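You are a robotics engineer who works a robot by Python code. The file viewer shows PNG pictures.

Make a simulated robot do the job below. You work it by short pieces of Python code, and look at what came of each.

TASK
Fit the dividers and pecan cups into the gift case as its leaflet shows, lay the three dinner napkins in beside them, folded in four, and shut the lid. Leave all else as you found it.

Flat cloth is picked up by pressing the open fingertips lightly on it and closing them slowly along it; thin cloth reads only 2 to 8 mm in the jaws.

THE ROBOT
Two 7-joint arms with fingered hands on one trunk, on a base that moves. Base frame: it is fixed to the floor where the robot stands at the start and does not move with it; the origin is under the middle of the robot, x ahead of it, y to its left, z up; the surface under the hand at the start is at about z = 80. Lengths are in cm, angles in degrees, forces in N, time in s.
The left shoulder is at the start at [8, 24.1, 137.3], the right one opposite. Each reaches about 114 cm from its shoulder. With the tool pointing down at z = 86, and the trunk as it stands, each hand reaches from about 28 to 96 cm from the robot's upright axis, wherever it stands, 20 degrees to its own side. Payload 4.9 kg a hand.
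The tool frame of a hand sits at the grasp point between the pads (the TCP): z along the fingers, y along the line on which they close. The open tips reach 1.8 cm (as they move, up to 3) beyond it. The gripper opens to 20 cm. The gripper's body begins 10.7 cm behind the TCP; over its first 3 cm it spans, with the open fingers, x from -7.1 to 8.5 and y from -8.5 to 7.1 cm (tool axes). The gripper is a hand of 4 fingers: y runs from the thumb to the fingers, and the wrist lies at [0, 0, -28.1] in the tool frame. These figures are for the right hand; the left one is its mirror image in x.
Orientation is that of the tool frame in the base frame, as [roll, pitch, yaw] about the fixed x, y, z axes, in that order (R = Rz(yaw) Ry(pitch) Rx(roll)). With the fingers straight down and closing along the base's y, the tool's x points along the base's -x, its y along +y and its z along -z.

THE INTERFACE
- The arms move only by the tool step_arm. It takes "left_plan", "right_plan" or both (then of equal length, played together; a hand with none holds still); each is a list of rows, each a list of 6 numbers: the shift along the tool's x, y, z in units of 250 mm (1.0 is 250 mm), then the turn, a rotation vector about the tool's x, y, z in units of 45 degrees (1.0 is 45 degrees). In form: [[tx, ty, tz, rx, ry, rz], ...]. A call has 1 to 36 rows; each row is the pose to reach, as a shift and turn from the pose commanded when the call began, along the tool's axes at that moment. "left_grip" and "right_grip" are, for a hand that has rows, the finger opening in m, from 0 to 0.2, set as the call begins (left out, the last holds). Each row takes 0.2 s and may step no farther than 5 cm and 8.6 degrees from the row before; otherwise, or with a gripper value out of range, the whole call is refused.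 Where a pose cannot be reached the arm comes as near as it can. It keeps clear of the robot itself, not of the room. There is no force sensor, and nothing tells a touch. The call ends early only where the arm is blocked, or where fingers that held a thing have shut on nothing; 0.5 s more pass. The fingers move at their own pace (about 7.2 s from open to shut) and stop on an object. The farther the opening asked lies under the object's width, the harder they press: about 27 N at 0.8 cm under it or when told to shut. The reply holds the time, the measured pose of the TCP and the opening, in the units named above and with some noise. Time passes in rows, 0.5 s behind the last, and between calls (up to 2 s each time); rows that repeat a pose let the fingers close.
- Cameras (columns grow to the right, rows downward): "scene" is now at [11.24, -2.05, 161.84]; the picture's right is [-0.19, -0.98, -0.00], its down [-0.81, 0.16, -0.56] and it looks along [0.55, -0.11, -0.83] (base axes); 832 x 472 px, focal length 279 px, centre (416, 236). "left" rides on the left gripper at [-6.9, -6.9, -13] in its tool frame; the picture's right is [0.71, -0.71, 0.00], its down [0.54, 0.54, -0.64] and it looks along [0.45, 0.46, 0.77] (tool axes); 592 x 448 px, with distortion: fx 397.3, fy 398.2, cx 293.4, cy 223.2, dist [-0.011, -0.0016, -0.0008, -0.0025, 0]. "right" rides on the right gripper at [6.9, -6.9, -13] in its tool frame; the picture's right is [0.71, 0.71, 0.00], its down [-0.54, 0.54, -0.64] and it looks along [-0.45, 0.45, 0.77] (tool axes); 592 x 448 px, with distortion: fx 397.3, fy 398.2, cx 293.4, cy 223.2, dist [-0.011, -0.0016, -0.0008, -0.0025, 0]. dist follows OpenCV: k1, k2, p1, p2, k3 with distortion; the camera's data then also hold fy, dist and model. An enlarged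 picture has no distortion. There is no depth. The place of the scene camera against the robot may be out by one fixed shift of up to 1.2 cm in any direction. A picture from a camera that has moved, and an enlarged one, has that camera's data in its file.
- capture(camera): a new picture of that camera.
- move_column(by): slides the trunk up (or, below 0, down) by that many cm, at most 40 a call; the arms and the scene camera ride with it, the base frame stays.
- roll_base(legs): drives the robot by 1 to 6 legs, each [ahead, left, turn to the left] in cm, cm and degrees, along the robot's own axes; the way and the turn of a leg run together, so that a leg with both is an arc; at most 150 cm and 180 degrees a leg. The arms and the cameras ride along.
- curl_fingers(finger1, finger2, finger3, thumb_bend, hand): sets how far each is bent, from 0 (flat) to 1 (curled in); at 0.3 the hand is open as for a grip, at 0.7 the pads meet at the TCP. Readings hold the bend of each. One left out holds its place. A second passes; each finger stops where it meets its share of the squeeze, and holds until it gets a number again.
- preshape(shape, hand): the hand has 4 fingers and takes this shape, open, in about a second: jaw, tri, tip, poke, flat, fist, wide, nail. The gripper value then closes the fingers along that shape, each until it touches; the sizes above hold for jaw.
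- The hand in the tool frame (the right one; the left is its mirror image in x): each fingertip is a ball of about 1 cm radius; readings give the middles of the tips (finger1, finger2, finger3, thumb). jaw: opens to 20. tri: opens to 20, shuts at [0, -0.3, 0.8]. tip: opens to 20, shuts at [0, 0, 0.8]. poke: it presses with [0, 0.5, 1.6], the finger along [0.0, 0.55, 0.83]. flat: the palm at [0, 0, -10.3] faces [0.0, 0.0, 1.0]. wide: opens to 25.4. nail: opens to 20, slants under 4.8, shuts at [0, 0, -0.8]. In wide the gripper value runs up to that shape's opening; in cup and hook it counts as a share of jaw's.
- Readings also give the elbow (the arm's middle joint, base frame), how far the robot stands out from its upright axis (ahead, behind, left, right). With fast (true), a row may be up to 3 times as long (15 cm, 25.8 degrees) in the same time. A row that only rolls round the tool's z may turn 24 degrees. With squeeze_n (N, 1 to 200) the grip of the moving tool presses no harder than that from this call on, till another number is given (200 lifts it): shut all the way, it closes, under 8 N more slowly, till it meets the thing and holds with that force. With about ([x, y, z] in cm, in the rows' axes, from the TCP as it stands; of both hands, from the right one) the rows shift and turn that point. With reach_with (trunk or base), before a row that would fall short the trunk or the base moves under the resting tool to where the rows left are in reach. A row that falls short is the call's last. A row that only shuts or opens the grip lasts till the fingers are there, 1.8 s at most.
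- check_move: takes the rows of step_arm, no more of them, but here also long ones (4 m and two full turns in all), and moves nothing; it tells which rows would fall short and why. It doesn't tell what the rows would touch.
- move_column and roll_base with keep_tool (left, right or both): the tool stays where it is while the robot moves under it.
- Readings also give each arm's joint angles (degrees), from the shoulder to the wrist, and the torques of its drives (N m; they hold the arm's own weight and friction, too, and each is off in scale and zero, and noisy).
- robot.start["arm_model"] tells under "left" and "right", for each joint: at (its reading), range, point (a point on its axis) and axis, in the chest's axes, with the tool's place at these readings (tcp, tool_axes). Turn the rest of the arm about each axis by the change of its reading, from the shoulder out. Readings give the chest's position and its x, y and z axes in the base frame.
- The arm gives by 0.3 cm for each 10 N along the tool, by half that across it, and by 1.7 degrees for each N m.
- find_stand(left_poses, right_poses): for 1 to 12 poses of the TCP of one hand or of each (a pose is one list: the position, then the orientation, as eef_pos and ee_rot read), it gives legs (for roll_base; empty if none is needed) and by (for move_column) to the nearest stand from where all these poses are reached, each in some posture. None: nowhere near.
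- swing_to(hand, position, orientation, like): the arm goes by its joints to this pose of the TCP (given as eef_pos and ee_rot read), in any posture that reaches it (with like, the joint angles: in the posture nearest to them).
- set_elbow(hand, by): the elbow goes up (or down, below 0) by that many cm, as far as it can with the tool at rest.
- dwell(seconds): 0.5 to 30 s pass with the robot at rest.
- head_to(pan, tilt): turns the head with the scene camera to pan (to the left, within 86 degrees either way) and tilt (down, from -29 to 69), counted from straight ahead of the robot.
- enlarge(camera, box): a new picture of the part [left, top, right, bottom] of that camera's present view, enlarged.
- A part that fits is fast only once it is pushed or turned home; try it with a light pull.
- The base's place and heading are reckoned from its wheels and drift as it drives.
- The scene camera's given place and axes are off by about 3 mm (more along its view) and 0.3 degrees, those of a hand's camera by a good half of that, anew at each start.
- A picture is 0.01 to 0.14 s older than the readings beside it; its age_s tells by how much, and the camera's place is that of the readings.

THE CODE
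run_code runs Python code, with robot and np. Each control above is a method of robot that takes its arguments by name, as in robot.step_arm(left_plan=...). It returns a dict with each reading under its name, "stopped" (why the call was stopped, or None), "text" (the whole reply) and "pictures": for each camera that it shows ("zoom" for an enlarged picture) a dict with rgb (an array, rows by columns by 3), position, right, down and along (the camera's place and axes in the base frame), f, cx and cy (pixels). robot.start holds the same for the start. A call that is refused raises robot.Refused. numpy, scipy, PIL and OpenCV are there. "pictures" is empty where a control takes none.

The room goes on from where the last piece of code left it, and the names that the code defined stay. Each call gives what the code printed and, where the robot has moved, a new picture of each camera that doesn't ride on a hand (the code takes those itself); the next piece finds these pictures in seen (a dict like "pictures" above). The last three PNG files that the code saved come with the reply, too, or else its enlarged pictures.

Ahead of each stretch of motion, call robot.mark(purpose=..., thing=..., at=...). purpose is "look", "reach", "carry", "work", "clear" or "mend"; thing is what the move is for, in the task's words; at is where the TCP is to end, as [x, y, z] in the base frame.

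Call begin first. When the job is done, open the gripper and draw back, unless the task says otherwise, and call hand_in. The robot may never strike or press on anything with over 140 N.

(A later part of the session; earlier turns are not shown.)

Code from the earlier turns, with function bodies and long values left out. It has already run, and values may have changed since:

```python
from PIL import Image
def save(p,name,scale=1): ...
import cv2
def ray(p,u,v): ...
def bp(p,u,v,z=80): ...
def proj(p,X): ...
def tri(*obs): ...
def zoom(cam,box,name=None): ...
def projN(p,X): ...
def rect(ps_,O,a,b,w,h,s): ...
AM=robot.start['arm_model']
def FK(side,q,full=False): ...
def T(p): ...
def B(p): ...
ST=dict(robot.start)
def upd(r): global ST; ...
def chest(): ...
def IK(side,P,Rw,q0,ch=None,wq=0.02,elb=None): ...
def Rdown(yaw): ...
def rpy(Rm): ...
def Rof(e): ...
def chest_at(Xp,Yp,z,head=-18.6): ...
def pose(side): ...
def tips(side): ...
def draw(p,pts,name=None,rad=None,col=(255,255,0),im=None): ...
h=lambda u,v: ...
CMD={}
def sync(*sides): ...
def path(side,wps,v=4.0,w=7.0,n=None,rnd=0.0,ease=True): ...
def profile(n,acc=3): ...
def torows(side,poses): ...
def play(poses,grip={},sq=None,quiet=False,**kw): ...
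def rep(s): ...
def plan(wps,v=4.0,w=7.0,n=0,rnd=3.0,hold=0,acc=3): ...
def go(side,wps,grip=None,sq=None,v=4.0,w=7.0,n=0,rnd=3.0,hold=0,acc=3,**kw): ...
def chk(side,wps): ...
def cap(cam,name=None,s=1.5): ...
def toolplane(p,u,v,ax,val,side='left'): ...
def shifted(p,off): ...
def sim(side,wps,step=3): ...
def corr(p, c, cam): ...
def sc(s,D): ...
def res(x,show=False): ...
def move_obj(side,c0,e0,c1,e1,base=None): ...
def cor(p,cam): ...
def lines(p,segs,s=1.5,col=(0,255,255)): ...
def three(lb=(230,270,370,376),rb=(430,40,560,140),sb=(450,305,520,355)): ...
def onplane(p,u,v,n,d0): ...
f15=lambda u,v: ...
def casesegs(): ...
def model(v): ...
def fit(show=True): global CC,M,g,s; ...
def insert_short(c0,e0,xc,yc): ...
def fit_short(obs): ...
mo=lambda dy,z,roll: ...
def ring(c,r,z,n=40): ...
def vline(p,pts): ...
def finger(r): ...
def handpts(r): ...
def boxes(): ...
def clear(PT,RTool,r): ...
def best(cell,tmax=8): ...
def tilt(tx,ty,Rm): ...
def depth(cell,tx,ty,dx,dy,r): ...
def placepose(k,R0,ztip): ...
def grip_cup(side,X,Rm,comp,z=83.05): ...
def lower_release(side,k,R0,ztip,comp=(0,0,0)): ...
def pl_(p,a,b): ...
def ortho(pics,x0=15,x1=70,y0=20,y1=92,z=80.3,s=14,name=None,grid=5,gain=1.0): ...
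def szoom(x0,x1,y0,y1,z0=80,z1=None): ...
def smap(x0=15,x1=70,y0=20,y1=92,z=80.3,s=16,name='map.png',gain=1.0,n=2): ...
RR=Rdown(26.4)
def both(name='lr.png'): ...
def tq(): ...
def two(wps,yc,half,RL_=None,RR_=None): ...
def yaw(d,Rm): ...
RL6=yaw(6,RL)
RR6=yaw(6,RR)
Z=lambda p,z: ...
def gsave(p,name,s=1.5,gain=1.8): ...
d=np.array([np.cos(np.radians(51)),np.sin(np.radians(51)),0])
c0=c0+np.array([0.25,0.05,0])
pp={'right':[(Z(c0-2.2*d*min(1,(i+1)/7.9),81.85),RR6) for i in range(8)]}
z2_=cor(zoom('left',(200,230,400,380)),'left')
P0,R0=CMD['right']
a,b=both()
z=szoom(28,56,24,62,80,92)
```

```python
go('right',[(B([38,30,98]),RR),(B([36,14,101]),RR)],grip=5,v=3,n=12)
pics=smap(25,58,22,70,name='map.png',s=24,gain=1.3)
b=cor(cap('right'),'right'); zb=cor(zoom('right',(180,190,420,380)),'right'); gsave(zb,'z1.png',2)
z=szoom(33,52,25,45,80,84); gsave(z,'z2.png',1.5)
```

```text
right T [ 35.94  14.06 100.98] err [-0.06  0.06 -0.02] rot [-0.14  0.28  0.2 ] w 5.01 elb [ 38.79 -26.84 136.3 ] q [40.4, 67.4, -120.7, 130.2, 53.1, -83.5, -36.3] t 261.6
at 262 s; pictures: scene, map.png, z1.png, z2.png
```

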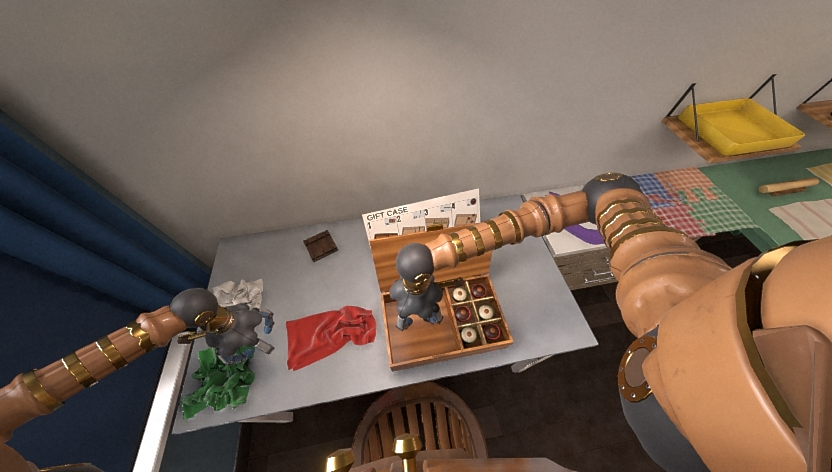

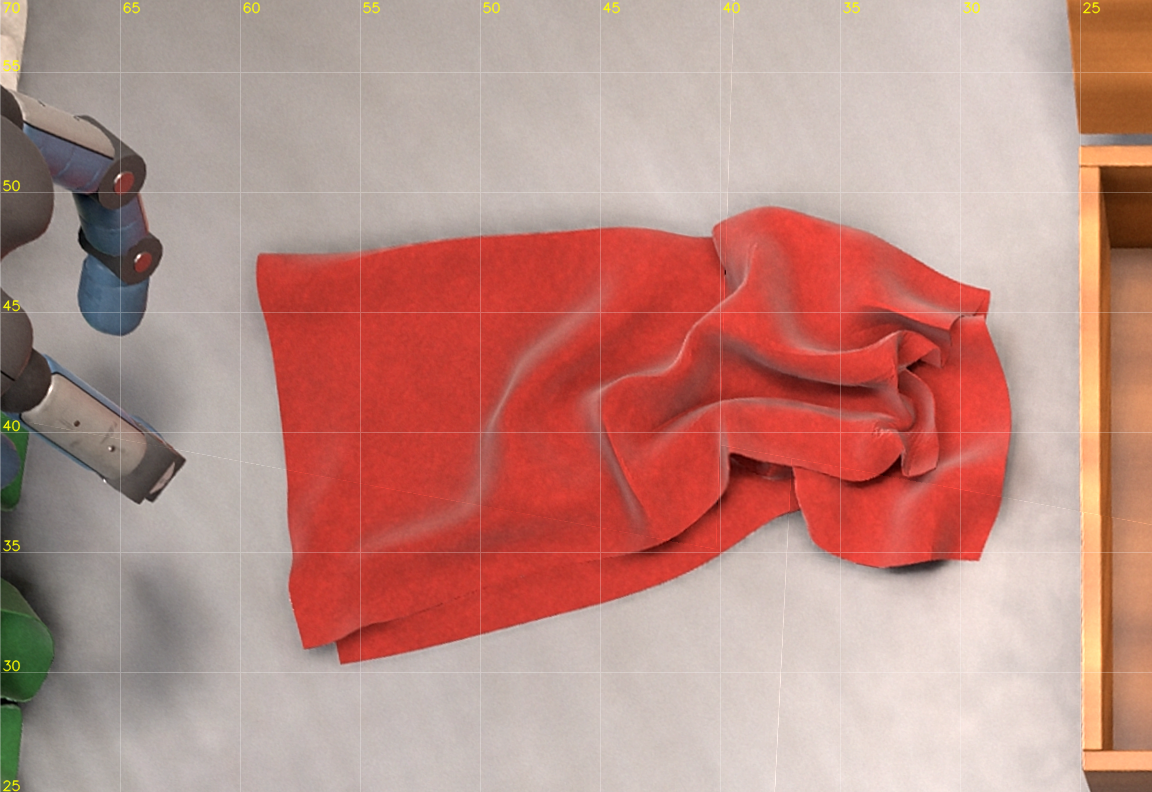

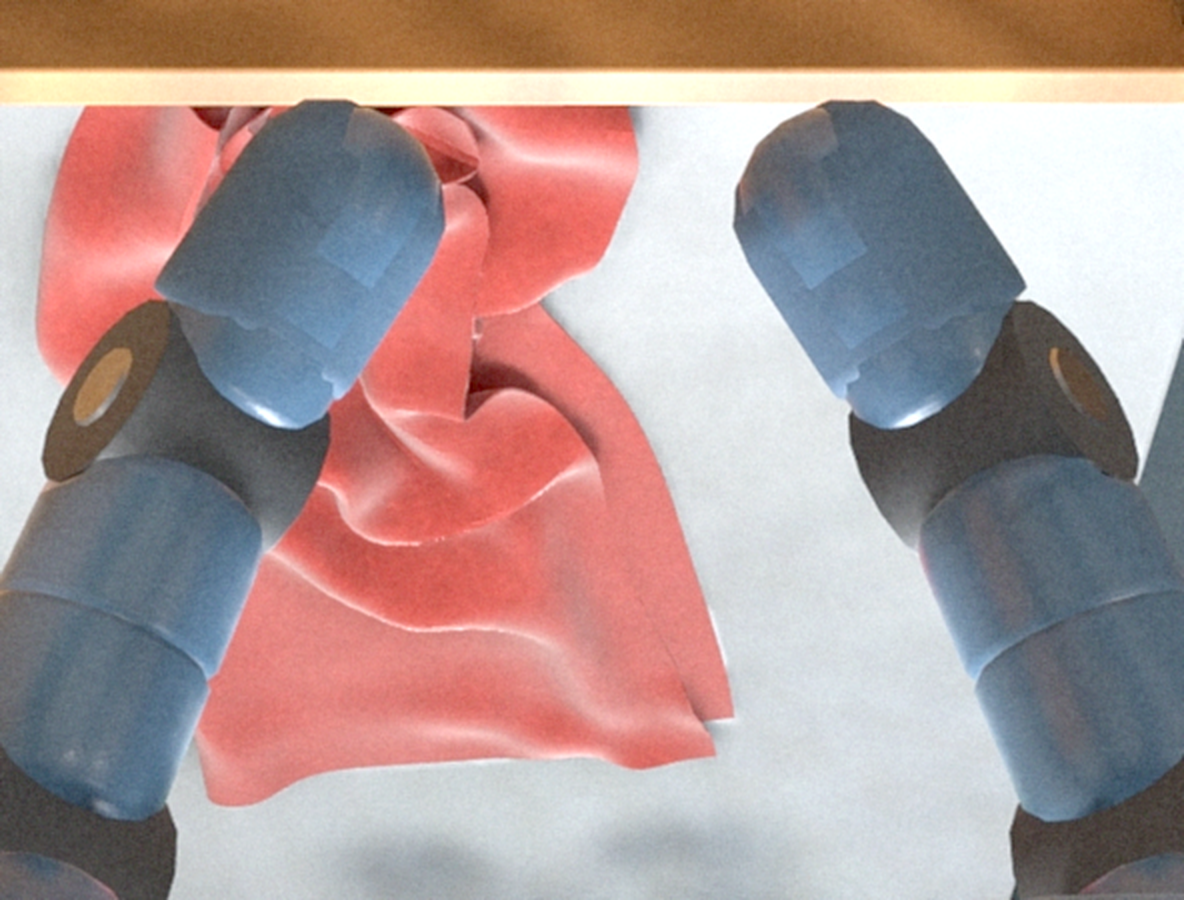

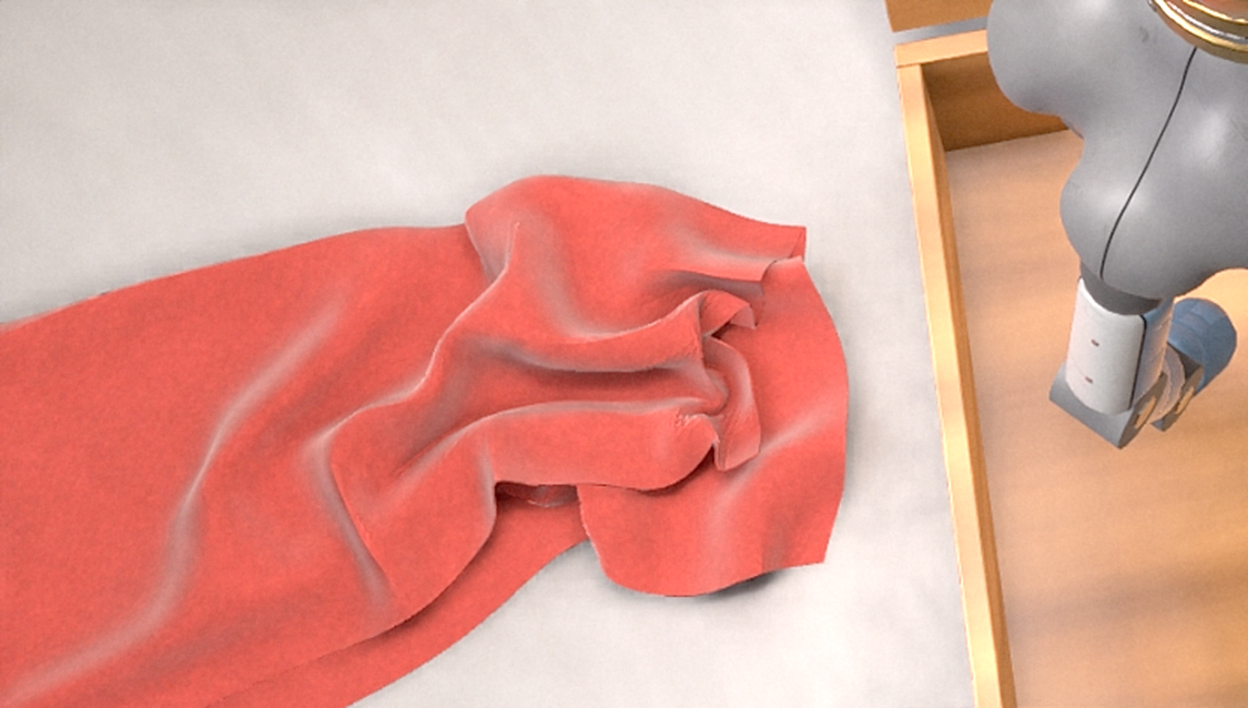

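```python
robot.mark(purpose='mend',thing='red napkin',at=list(B([46,55.7,82])))
r=upd(robot.preshape(shape='tip',hand='left')); r=upd(robot.preshape(shape='tip',hand='right')); sync()
print(ST['left_fingertips'],ST['left_bend'],ST['left_gripper_width'],ST['right_fingertips'],ST['right_bend'])
TL_=Rdown(161.4); TR_=Rdown(-18.6)
print([T(t) for t in tips('right')])
```

```text
[[-14.61, -0.05, -1.25], [-0.02, 10.86, 0.74], [14.51, -0.02, -1.31], [0.0, -10.95, 0.77]] [0.0, 0.3, 0.0, 0.3] 19.95 [[13.73, 0.1, -0.59], [-0.02, 10.8, 0.92], [-13.79, -0.04, -0.64], [0.03, -10.76, 0.93]] [0.11, 0.31, 0.08, 0.32]
[array([ 26.21,   4.38, 101.63]), array([ 28.3 ,  21.67, 100.07]), array([ 45.7 ,  23.81, 101.54]), array([ 43.57,   6.45, 100.02])]
at 263 s; pictures: scene
```

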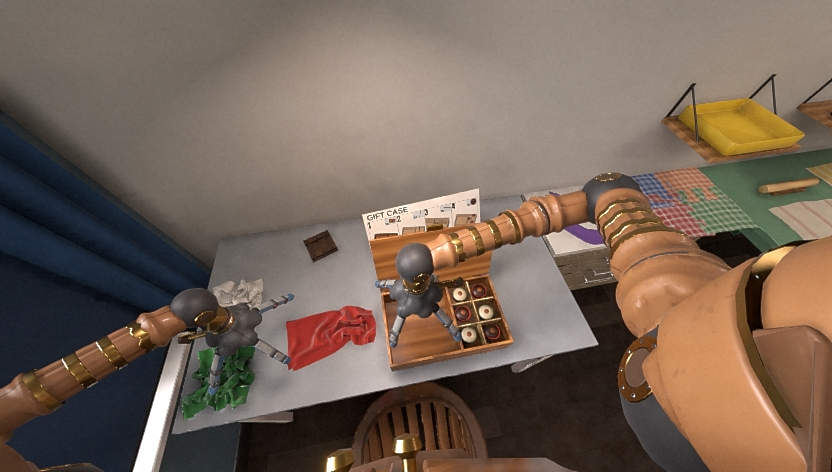

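```python
RgL=TL_; RgR=yaw(-10,TR_)
gL=np.array([46.3,56.1,0]); gR=np.array([46.0,32.3,0])
wl=[(B([44,58,90]),RgL),(Z(gL,85.5),RgL)]; wr=[(B([34,31,100]),RR),(B([41,34,94]),RgR),(Z(gR,89),RgR),(Z(gR,85.5),RgR)]
chk('left',wl); chk('right',wr)
pp=plan({'left':[(B([38,60,94]),RL6)]+wl,'right':wr},n=33,rnd=1.5)
play(pp,{'left':3.2,'right':3.2})
a,b=both(); z=szoom(28,62,22,66,80,92); save(z,'z1.png',1.5); print([T(t) for t in tips('right')],[T(t) for t in tips('left')])
```

```text
every row is in reach
left fingertips at the last pose, as now bent (base frame): [[47.9, 43.0, 86.8], [58.3, 28.0, 84.7], [75.6, 33.7, 86.9], [65.2, 48.7, 84.7]]
every row is in reach
right fingertips at the last pose, as now bent (base frame): [[41.6, 22.7, 86.4], [59.3, 25.4, 84.7], [66.5, 9.0, 86.5], [48.7, 6.1, 84.6]]
left T [46.32 56.07 85.51] err [ 0.02 -0.03  0.01] rot [-0.1  0.  -0.2] w 3.12 elb [ 13.72  78.37 127.4 ] q [80.2, 53.9, -120.7, 103.8, 45.9, -74.8, -50.9] t 270.6
right T [46.16 32.24 85.47] err [ 0.16 -0.06 -0.03] rot [-0.1   0.02  0.1 ] w 3.24 elb [ 36.61  -7.2  123.4 ] q [14.5, 45.2, -100.1, 86.8, 44.8, -80.6, 1.0] t 270.6
[array([31.85, 34.81, 86.72]), array([46.59, 34.74, 84.71]), array([60.52, 29.67, 86.74]), array([45.72, 29.62, 84.6 ])] [array([32.03, 56.17, 86.68]), array([46.21, 53.47, 84.67]), array([60.31, 56.05, 86.31]), array([46.28, 58.64, 84.71])]
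at 271 s; pictures: scene, lr.png, z1.png
```

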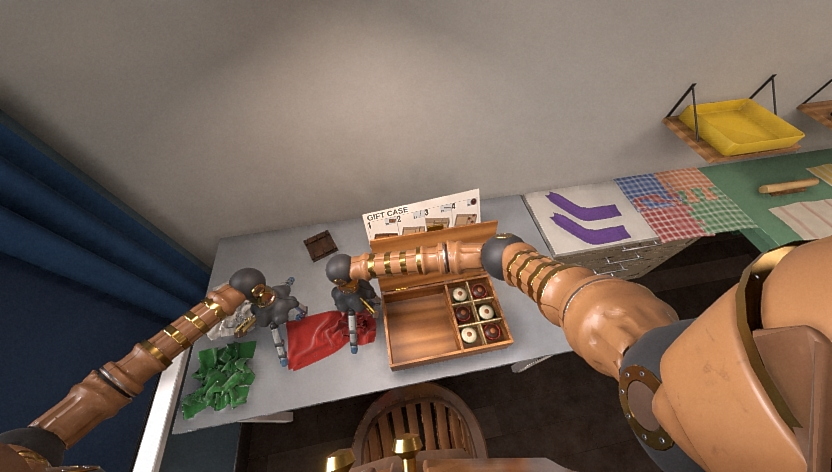

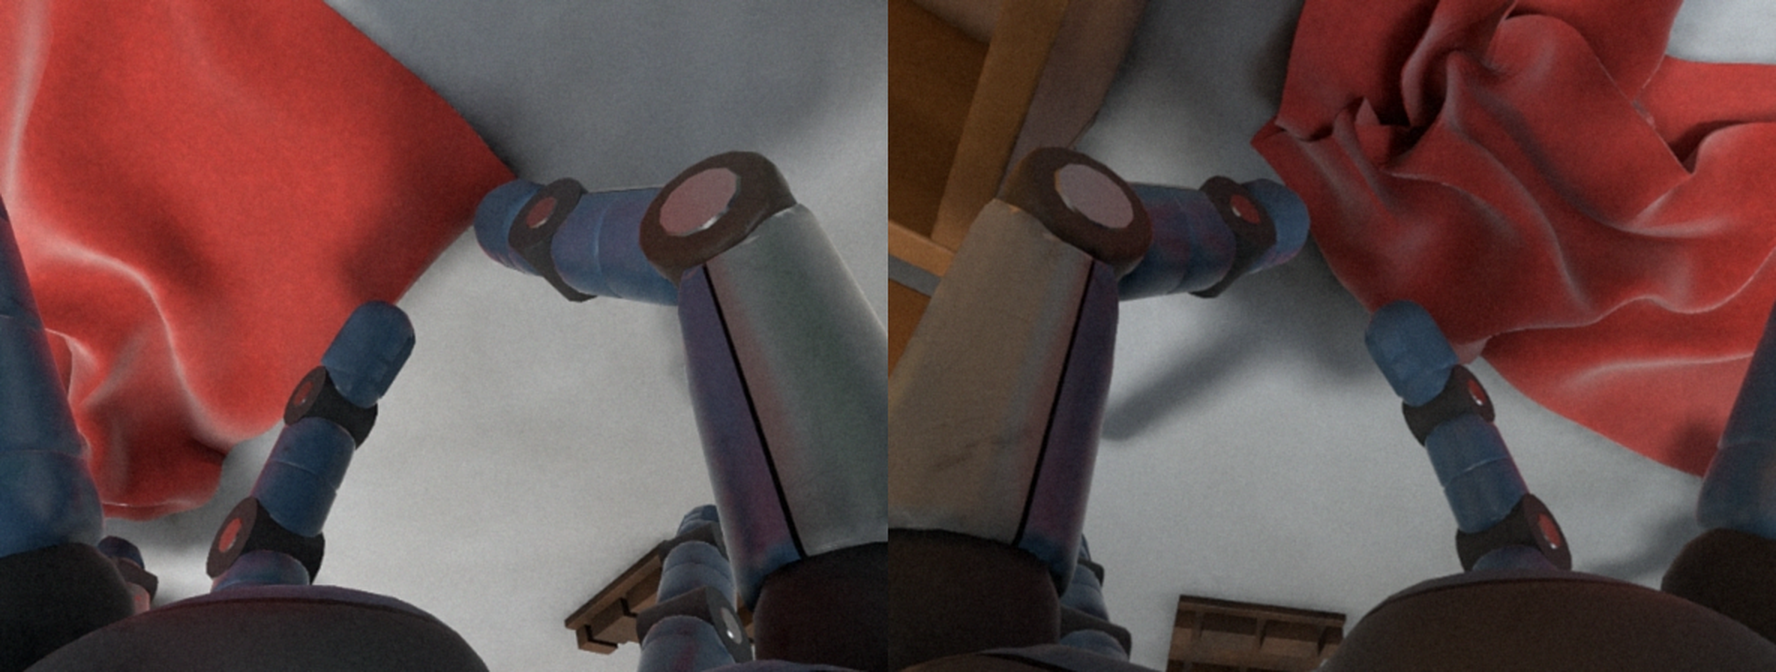

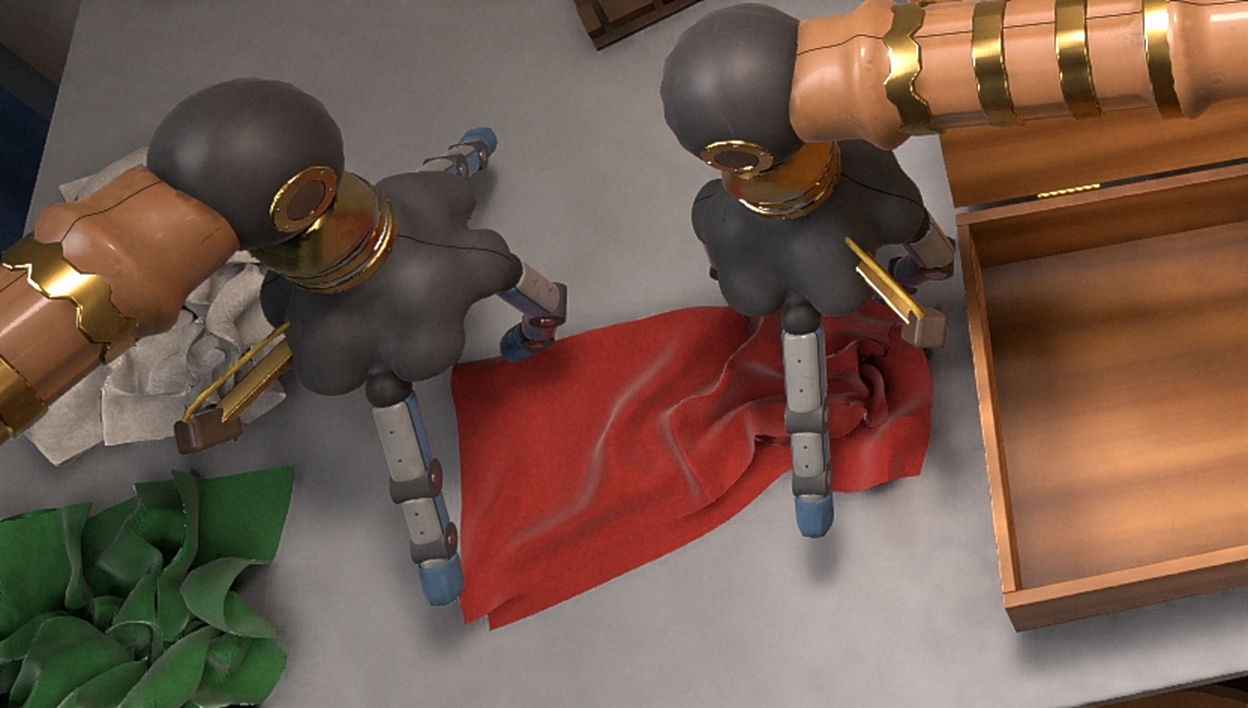

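```python
import inspect
smap(18,70,20,92,80.3,12,'m.png',1.3)
L_,R_=both()
print(T(pose('left')[0]),T(pose('right')[0]))
```

```text
[46.32 56.07 85.51] [46.16 32.24 85.47]
at 271 s; pictures: m.png, lr.png
```

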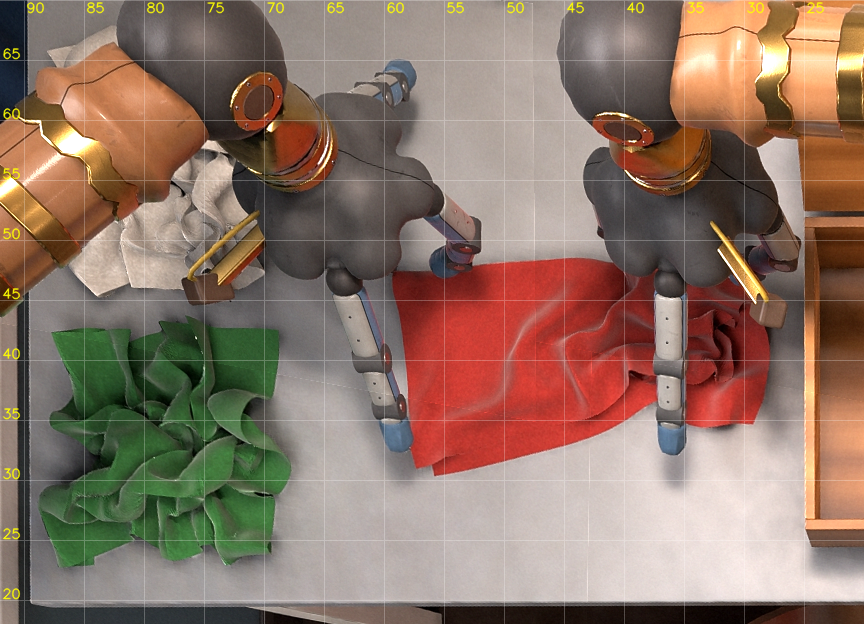

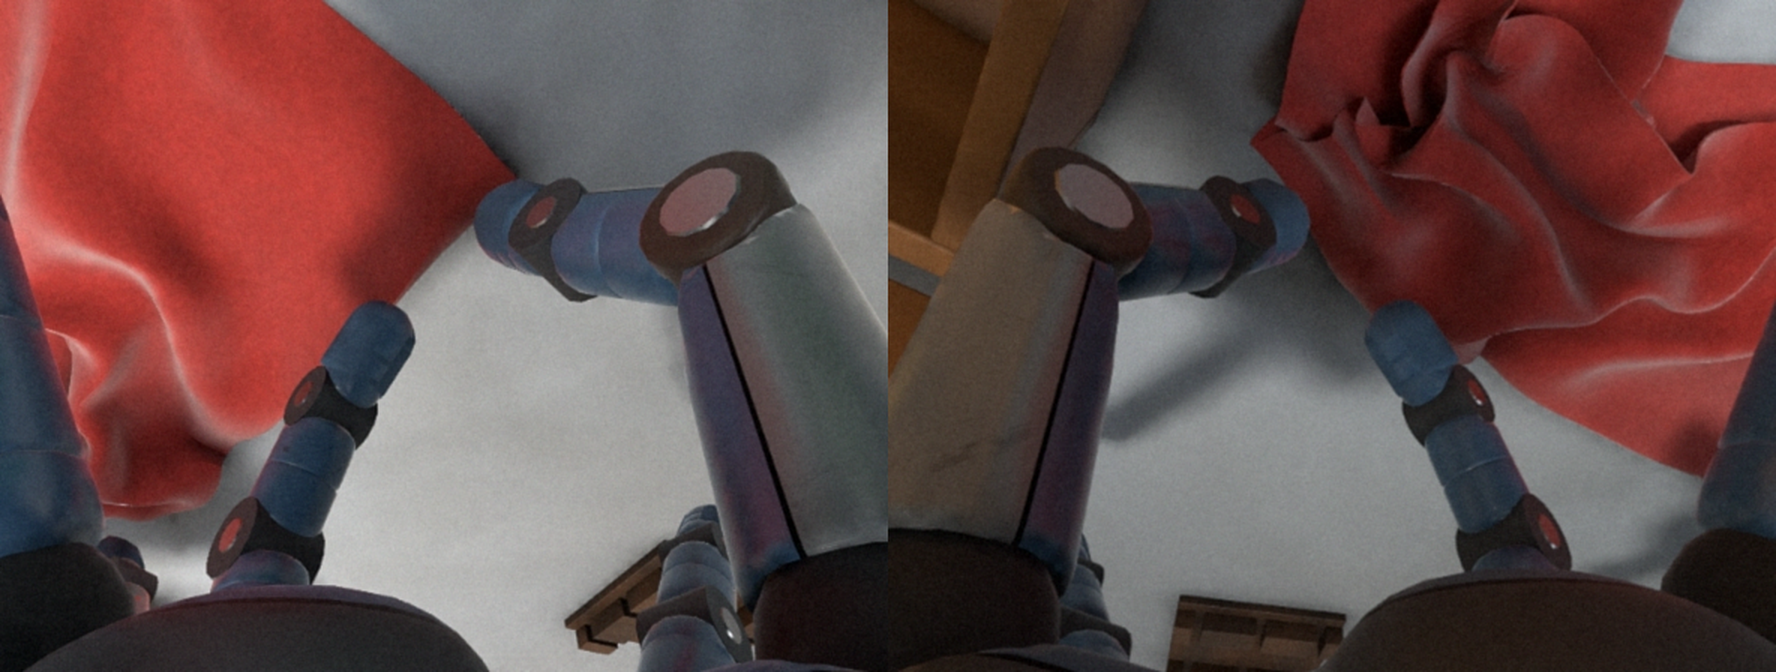

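```python
for s_,p_ in (('left',L_),('right',R_)):
    tp=tips(s_); print(s_,[T(t_) for t_ in tp])
ims=[]
for s_,p_ in (('left',L_),('right',R_)):
    im=cv2.resize(p_['rgb'],None,fx=1.5,fy=1.5,interpolation=cv2.INTER_CUBIC)
    for t_ in tips(s_)[[1,3]]:
        uv=np.array(proj(p_,Z(t_,80.3)))*1.5+0.25
        cv2.circle(im,(int(uv[0]),int(uv[1])),6,(0,255,0),2)
    ims.append(im)
Image.fromarray(np.hstack(ims)).save('lr.png')
```

```text
left [array([32.03, 56.17, 86.68]), array([46.21, 53.47, 84.67]), array([60.31, 56.05, 86.31]), array([46.28, 58.64, 84.71])]
right [array([31.85, 34.81, 86.72]), array([46.59, 34.74, 84.71]), array([60.52, 29.67, 86.74]), array([45.72, 29.62, 84.6 ])]
at 271 s; pictures: lr.png
```

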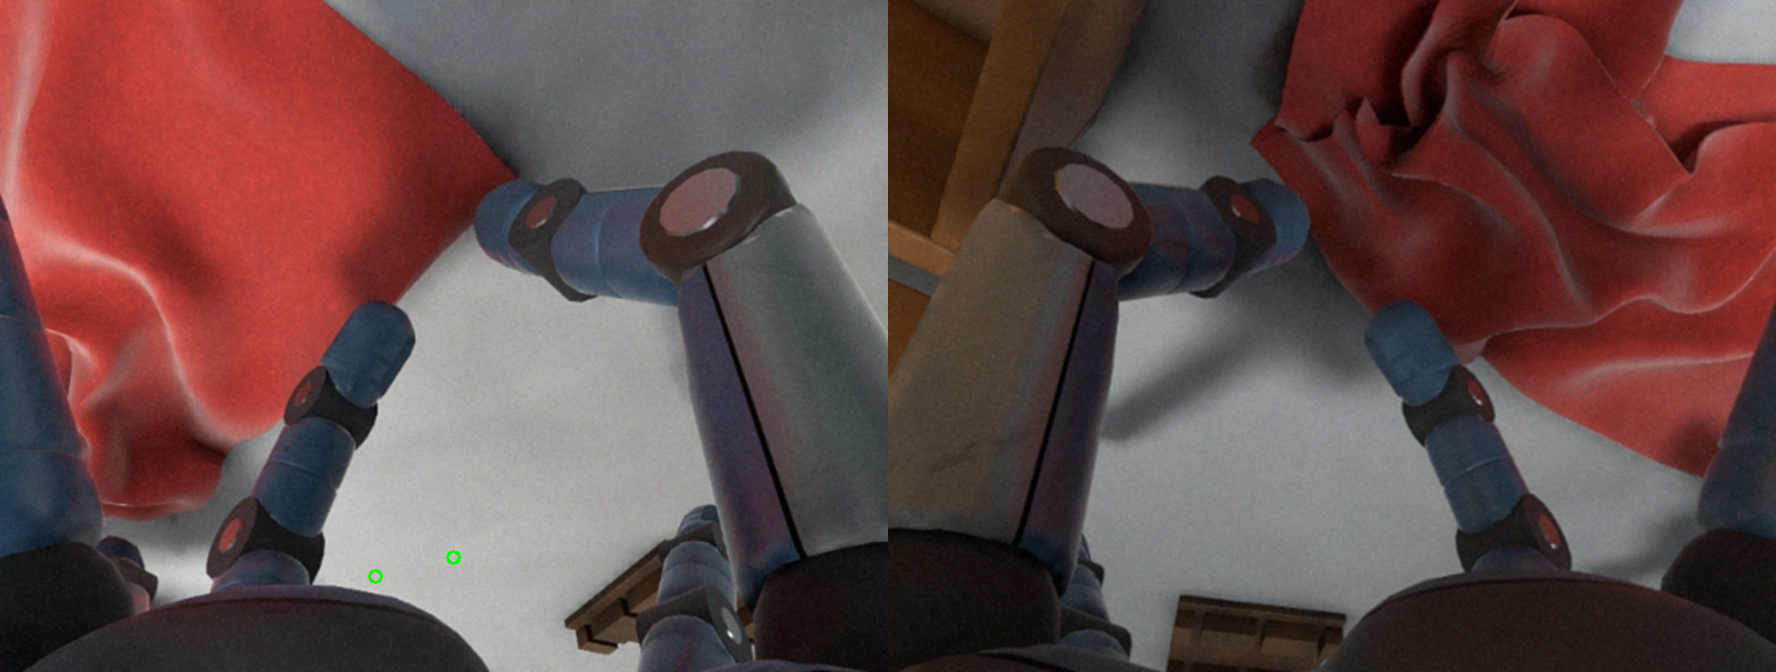

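```python
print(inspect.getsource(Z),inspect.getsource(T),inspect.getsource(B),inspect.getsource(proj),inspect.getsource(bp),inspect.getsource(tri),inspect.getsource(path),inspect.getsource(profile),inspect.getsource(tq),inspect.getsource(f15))
def land(name='lr.png',z=80.3,idx=(1,3),extra={}):
    L_,R_=both(); ims=[]
    for s_,p_ in (('left',L_),('right',R_)):
        im=cv2.resize(p_['rgb'],None,fx=1.5,fy=1.5,interpolation=cv2.INTER_CUBIC)
        pts=[np.array([t_[0],t_[1],z]) for t_ in tips(s_)[list(idx)]]+list(extra.get(s_,[]))
        for t_ in pts:
            uv=np.array(proj(p_,t_))*1.5+0.25
            cv2.circle(im,(int(uv[0]),int(uv[1])),6,(0,255,0),2)
        ims.append(im)
    Image.fromarray(np.hstack(ims)).save(name); return L_,R_
L_,R_=land()
```

```text
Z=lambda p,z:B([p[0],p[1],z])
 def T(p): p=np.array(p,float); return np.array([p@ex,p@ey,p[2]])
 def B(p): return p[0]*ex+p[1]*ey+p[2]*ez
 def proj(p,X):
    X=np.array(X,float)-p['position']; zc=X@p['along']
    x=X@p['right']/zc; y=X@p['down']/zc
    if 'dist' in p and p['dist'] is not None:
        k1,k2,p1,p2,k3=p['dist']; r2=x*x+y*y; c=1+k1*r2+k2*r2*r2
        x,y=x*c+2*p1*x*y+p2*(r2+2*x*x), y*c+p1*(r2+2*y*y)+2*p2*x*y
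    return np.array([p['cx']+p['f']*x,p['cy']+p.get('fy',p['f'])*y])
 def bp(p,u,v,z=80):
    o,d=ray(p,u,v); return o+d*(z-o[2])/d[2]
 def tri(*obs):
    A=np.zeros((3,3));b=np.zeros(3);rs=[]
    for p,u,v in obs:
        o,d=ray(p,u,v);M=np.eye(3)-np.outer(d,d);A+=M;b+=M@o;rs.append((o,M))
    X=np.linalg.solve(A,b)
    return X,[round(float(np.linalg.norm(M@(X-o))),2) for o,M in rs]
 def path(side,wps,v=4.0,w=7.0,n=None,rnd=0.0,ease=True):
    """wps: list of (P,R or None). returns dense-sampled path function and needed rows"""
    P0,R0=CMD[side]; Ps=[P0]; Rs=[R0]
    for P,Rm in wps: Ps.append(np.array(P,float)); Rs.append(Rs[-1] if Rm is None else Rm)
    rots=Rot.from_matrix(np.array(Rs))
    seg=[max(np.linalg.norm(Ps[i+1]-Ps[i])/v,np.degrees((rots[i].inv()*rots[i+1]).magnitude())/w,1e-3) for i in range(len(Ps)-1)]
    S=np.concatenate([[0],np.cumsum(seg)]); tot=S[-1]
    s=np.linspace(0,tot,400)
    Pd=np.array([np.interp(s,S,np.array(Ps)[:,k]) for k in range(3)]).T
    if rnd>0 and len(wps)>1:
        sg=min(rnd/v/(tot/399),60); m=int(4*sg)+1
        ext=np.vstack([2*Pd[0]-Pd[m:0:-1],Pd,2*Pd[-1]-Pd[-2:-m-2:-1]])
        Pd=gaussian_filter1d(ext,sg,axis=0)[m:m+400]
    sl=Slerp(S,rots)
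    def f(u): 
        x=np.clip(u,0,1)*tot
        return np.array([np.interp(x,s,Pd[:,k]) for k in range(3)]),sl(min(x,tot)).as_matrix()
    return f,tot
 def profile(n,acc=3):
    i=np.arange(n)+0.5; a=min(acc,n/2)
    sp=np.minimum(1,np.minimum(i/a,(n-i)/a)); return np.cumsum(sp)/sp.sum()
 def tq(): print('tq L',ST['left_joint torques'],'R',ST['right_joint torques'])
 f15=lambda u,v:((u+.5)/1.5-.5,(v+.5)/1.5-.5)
at 271 s; pictures: lr.png
```

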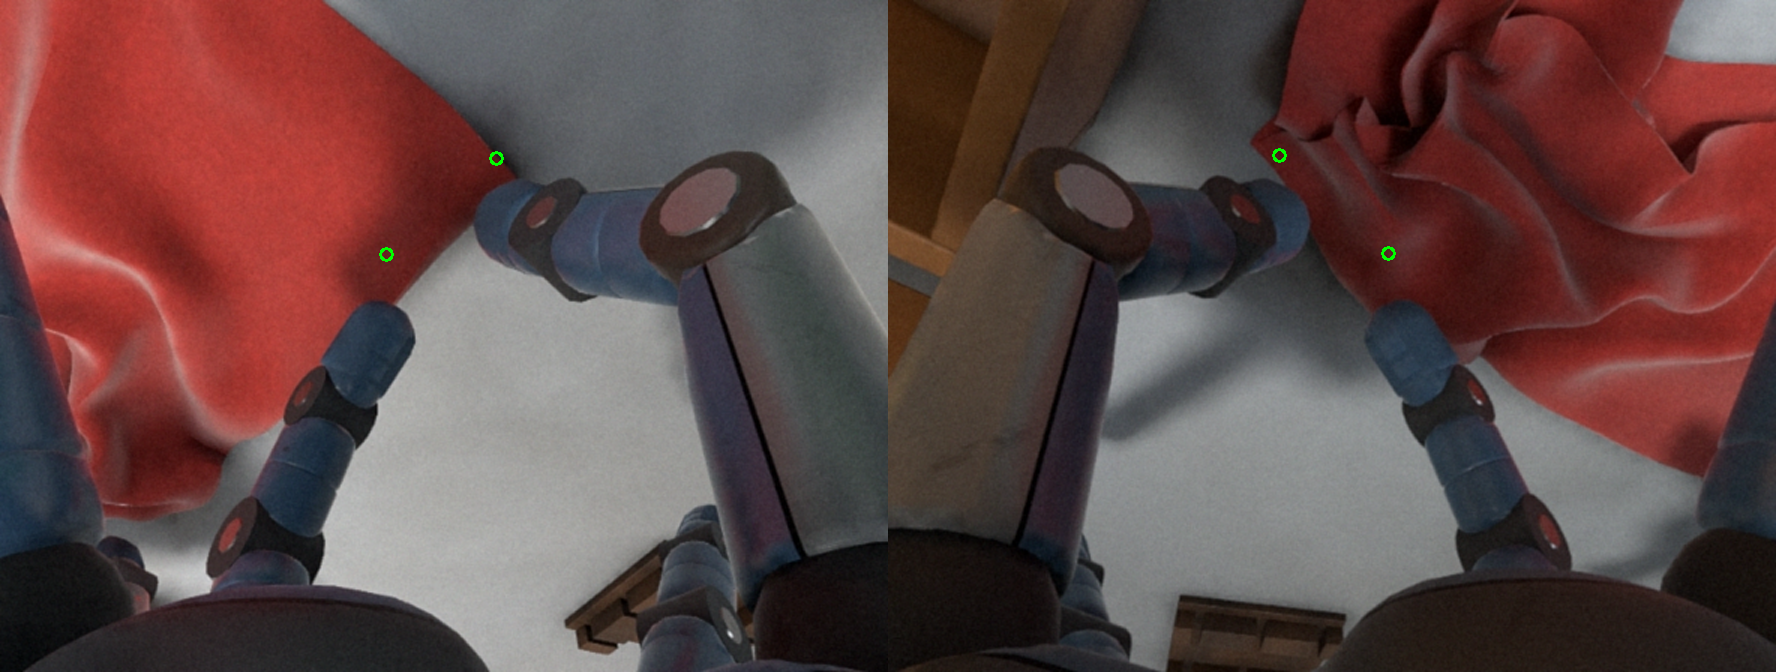

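```python
gL=np.array([46.3,55.3]); gR=np.array([46.1,32.5])
play(plan({'left':[(Z(gL,83),RgL),(Z(gL,81.8),RgL)],'right':[(Z(gR,83),RgR),(Z(gR,81.8),RgR)]},v=1.2,rnd=0.5,acc=2))
play(plan({'left':[(Z(gL,81.8),RgL)],'right':[(Z(gR,81.8),RgR)]},n=6),{'left':0,'right':0},sq=12)
L_,R_=both()
```

```text
left T [46.3  55.27 81.93] err [-0.   -0.03  0.13] rot [-0.   0.  -0.2] w 3.21 elb [ 14.33  76.88 125.8 ] q [78.7, 51.4, -122.0, 99.1, 44.0, -71.9, -51.4] t 272.2
right T [46.3  32.43 82.01] err [ 0.2  -0.07  0.21] rot [-0.21 -0.06  0.1 ] w 3.3 elb [ 35.75  -5.91 122.5 ] q [12.6, 43.4, -99.8, 81.2, 43.8, -77.0, -0.9] t 272.2
left T [46.26 55.17 82.07] err [-0.04 -0.13  0.27] rot [-0.1  0.  -0.2] w 0.0 elb [ 14.23  76.85 125.9 ] q [78.8, 51.4, -122.0, 99.3, 44.2, -71.9, -51.4] t 275.3
right T [46.32 32.43 82.16] err [ 0.22 -0.07  0.36] rot [-0.  0. -0.] w 0.0 elb [ 35.78  -6.   122.5 ] q [12.7, 43.4, -99.7, 81.5, 43.8, -77.1, -0.9] t 275.3
at 275 s; pictures: scene, lr.png
```

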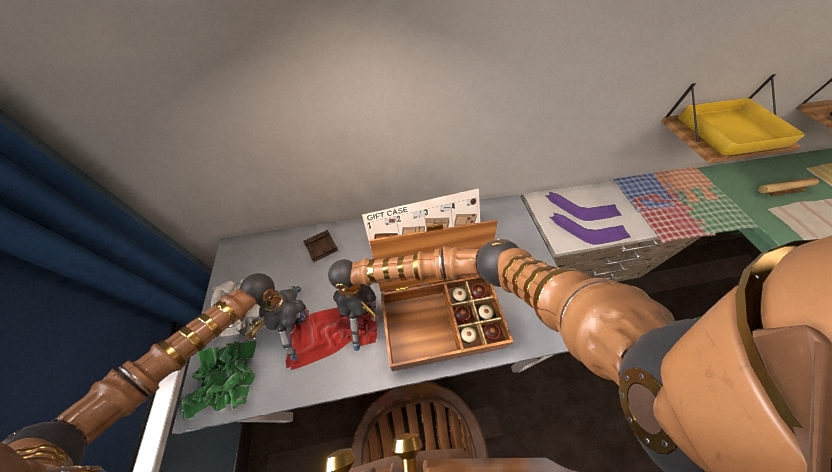

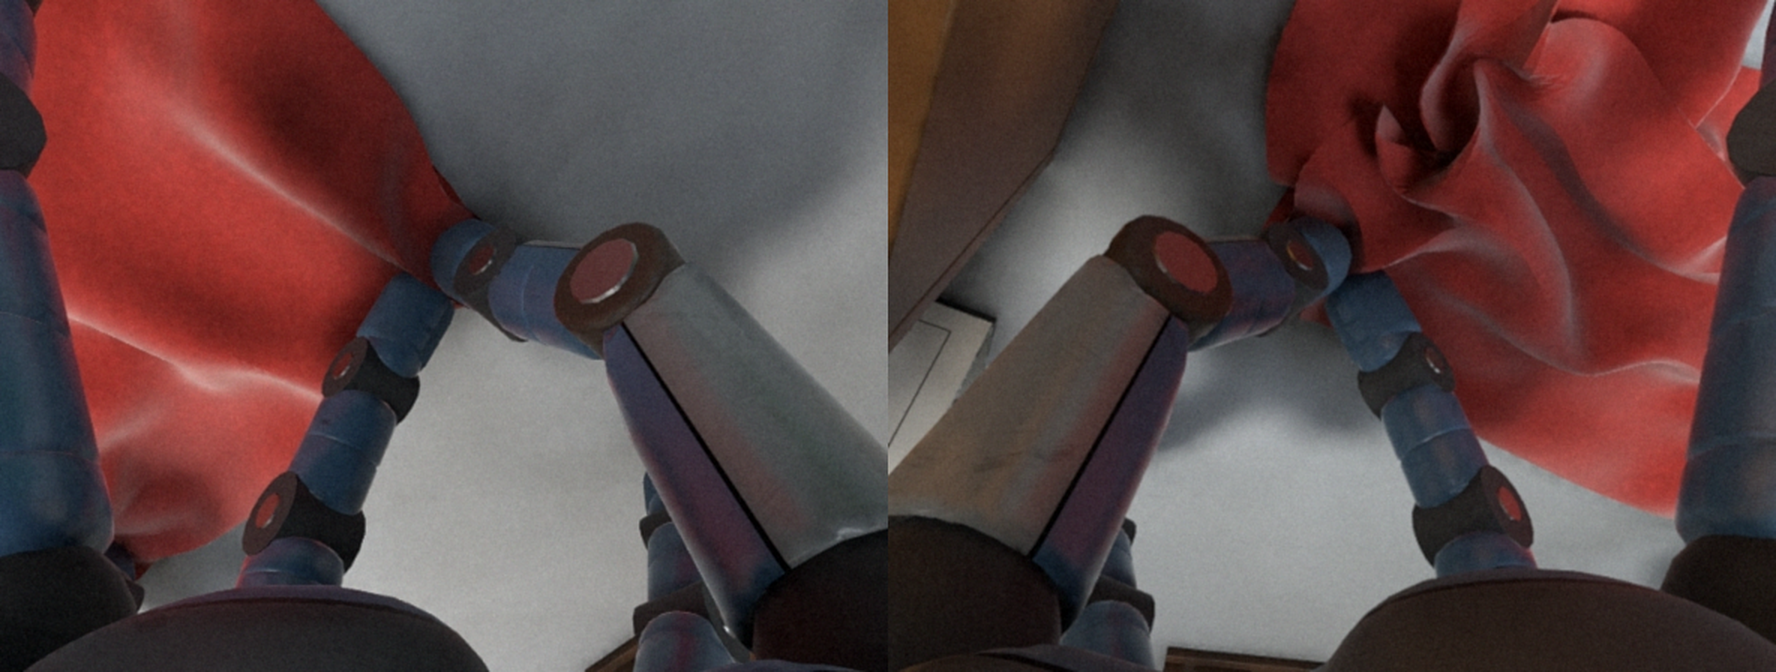

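```python
wl=[(B([46.0,55.4,85]),RgL),(B([42,57,93]),RgL),(B([36,59.0,102]),TL_)]
wr=[(B([45.9,32.6,85]),RgR),(B([42,34,93]),RgR),(B([36,35.8,102]),TR_)]
sim('left',wl); sim('right',wr)
play(plan({'left':wl,'right':wr},v=2.2,rnd=2))
L_,R_=both()
p=szoom(25,50,28,66,80,103); Image.fromarray(p['rgb']).save('z.png')
```

```text
0 [46.18 55.35 82.42] [  78.   51. -122.   99.   44.  -73.  -51.] 0.0 elb [ 14.46  77.37 125.67]
3 [43.1  56.55 90.7 ] [  84.   57. -121.  113.   47.  -79.  -48.] 0.0 elb [ 11.37  81.1  129.31]
6 [37.41 58.53 99.88] [  93.   65. -121.  129.   51.  -85.  -46.] 0.0 elb [  5.91  84.78 134.28]
8 [ 36.  59. 102.] [  95.   67. -120.  132.   53.  -86.  -45.] 0.0 elb [  4.51  85.45 135.55]
0 [45.99 32.54 82.42] [  13.   43. -100.   82.   44.  -77.   -1.] 0.0 elb [ 35.59  -5.74 122.61]
3 [43.06 33.61 90.7 ] [ 15.  46. -99.  95.  45. -87.   5.] 0.0 elb [ 36.88  -7.08 123.98]
6 [37.41 35.38 99.89] [ 13.  49. -97. 108.  49. -97.   9.] 0.0 elb [ 38.85  -6.04 125.97]
8 [ 36.   35.8 102. ] [ 11.  50. -96. 111.  50. -99.   9.] 0.0 elb [ 39.38  -5.39 126.53]
left T [ 36.04  58.96 101.95] err [ 0.04 -0.04 -0.05] rot [-0.1  0.  -0.2] w 0.0 elb [  4.02  84.92 136.  ] q [95.4, 66.9, -120.4, 132.5, 52.6, -85.3, -45.9] t 278.6
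right T [ 36.16  35.81 101.94] err [ 0.16  0.01 -0.06] rot [ 0.1 -0.4 -0.2] w 0.0 elb [ 39.67  -5.64 126.5 ] q [10.8, 50.3, -96.3, 111.0, 50.1, -98.5, 10.2] t 278.6
at 280 s; pictures: scene, lr.png, z.png
```

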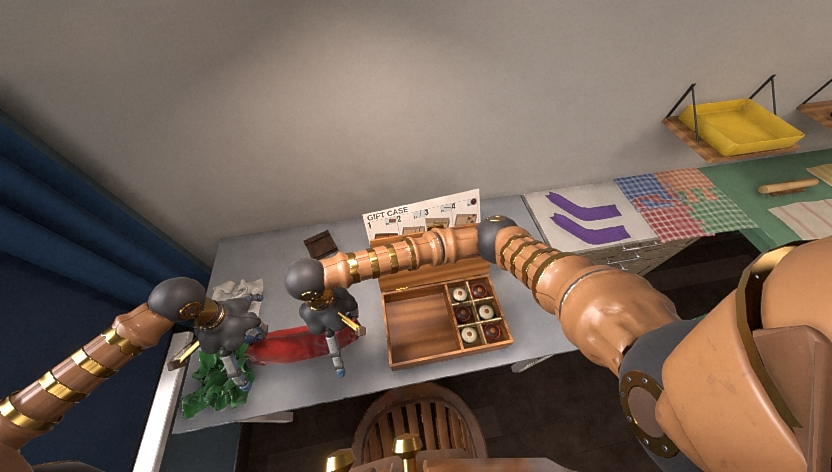

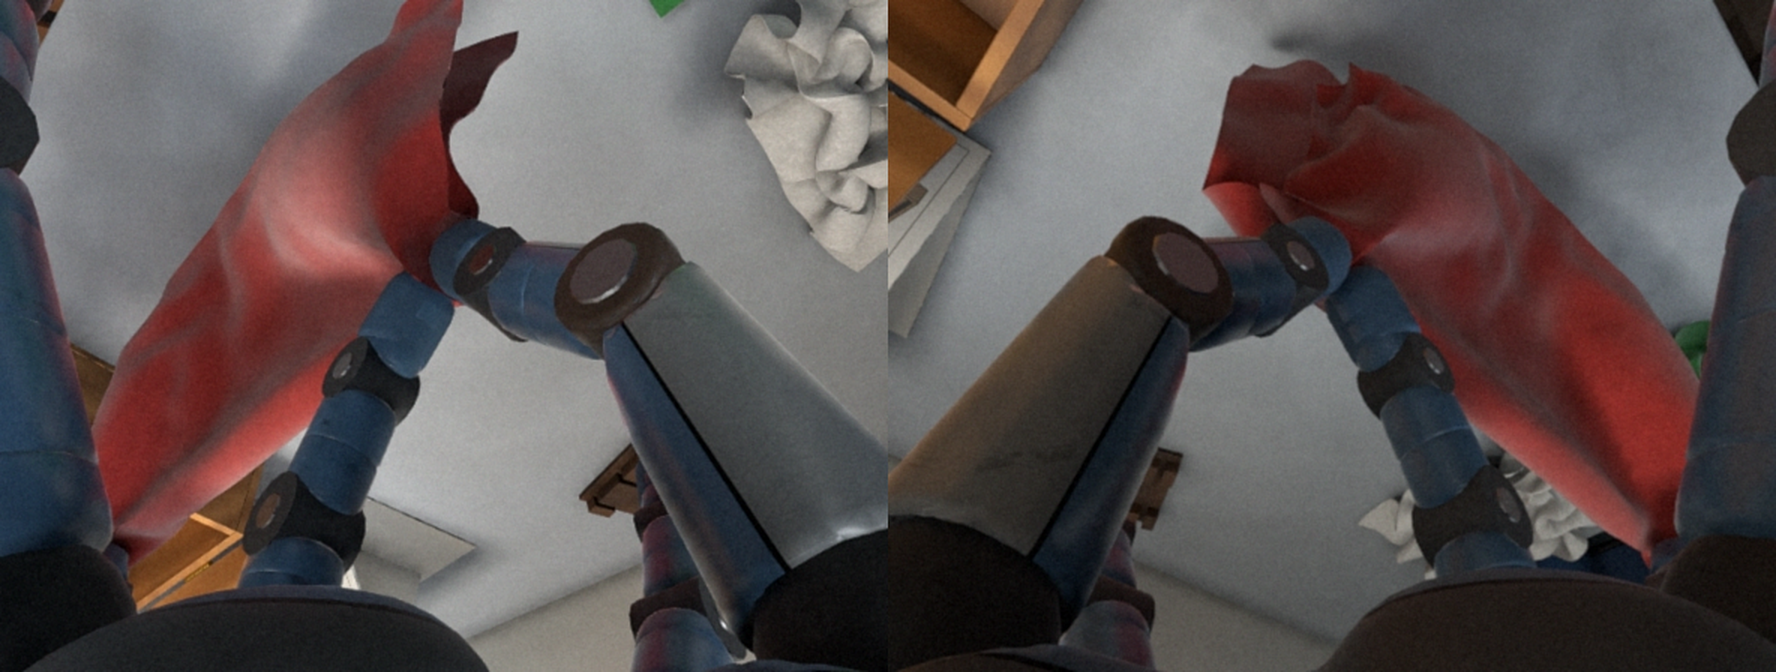

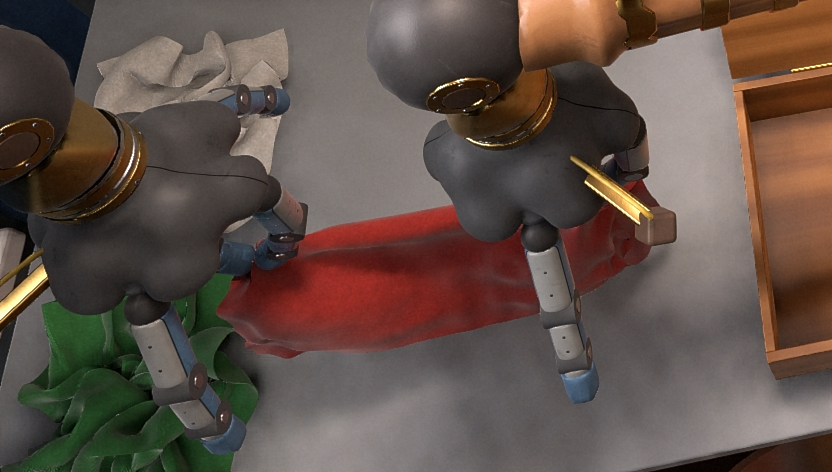

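```python
pz=zoom('right',[190,10,390,160],'z.png')
pz2=szoom(28,42,28,42,84,98); Image.fromarray(pz2['rgb']).save('z2.png')
for j in robot.start['arm_model']['left']['joints'] if 'joints' in robot.start['arm_model']['left'] else robot.start['arm_model']['left']:
    print(j)
```

```text
at
range
point
axis
slides
tcp
tool_axes
at 280 s; pictures: z.png, z2.png
```

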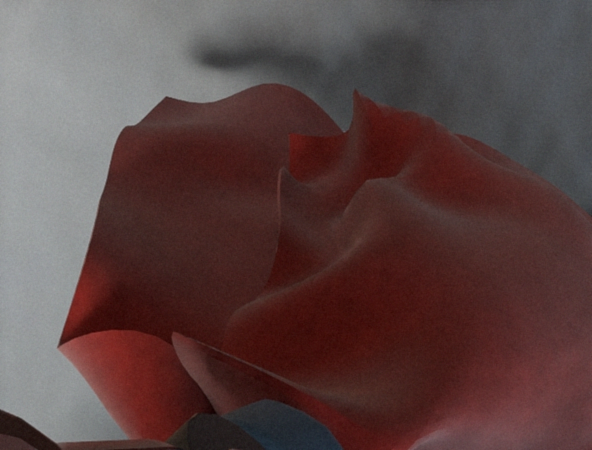

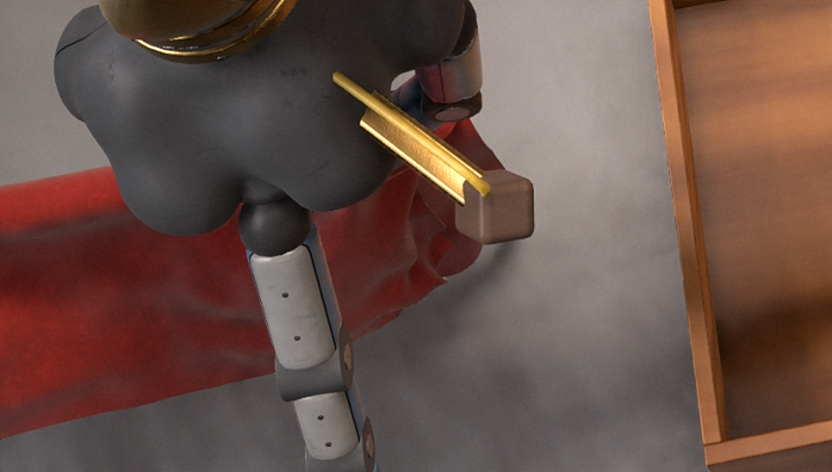

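```python
print(AM['left']['range'],AM['right']['range'])
wp=[(29.5,99.0),(31,96.5),(41,87.5),(47,83.5),(48,82.3)]
W=two(wp,47.4,11.6,TL_,TR_)
sim('left',W['left'],2)
play(plan(W,v=1.8,rnd=1.0))
L_,R_=both()
smap(18,62,22,72,80.3,16,'m.png',1.3);
```

```text
[[-107.0, 107.0], [-66.0, 124.0], [-147.0, 147.0], [2.0, 147.0], [-164.0, 164.0], [-115.0, 115.0], [-172.0, 172.0]] [[-107.0, 107.0], [-66.0, 124.0], [-147.0, 147.0], [2.0, 147.0], [-164.0, 164.0], [-115.0, 115.0], [-172.0, 172.0]]
0 [ 35.47  59.   101.74] [  95.   67. -121.  133.   52.  -86.  -45.] 0.0 elb [  4.09  85.56 135.43]
2 [31.86 59.   99.53] [ 100.   67. -127.  134.   48.  -83.  -45.] 0.0 elb [  0.76  85.35 135.38]
4 [32.99 59.   94.88] [  98.   64. -130.  128.   45.  -80.  -47.] 0.0 elb [  1.75  84.3  133.24]
6 [38.2  59.   90.05] [  92.   60. -127.  117.   45.  -77.  -49.] 0.0 elb [  6.26  82.54 130.27]
8 [43.81 59.   85.61] [  85.   55. -123.  105.   46.  -74.  -53.] 0.0 elb [ 11.1   80.24 127.84]
10 [47.55 59.   82.68] [  79.   53. -120.   97.   47.  -72.  -55.] 0.0 elb [ 14.39  78.35 126.5 ]
11 [48.  59.  82.3] [  78.   53. -119.   96.   47.  -71.  -56.] 0.0 elb [ 14.79  78.08 126.34]
left T [48.02 58.93 82.3 ] err [ 0.02 -0.07 -0.  ] rot [-0.1  0.  -0.2] w 0.0 elb [ 16.03  78.72 128.7 ] q [76.6, 56.2, -121.9, 96.3, 49.4, -67.8, -53.0] t 285.0
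right T [48.16 35.72 82.27] err [ 0.16 -0.08 -0.03] rot [-0.1 -0.2 -0.2] w 0.0 elb [ 37.7   -2.29 124.3 ] q [5.5, 46.7, -97.9, 75.5, 48.1, -74.4, -9.8] t 285.0
at 285 s; pictures: scene, lr.png, m.png
```

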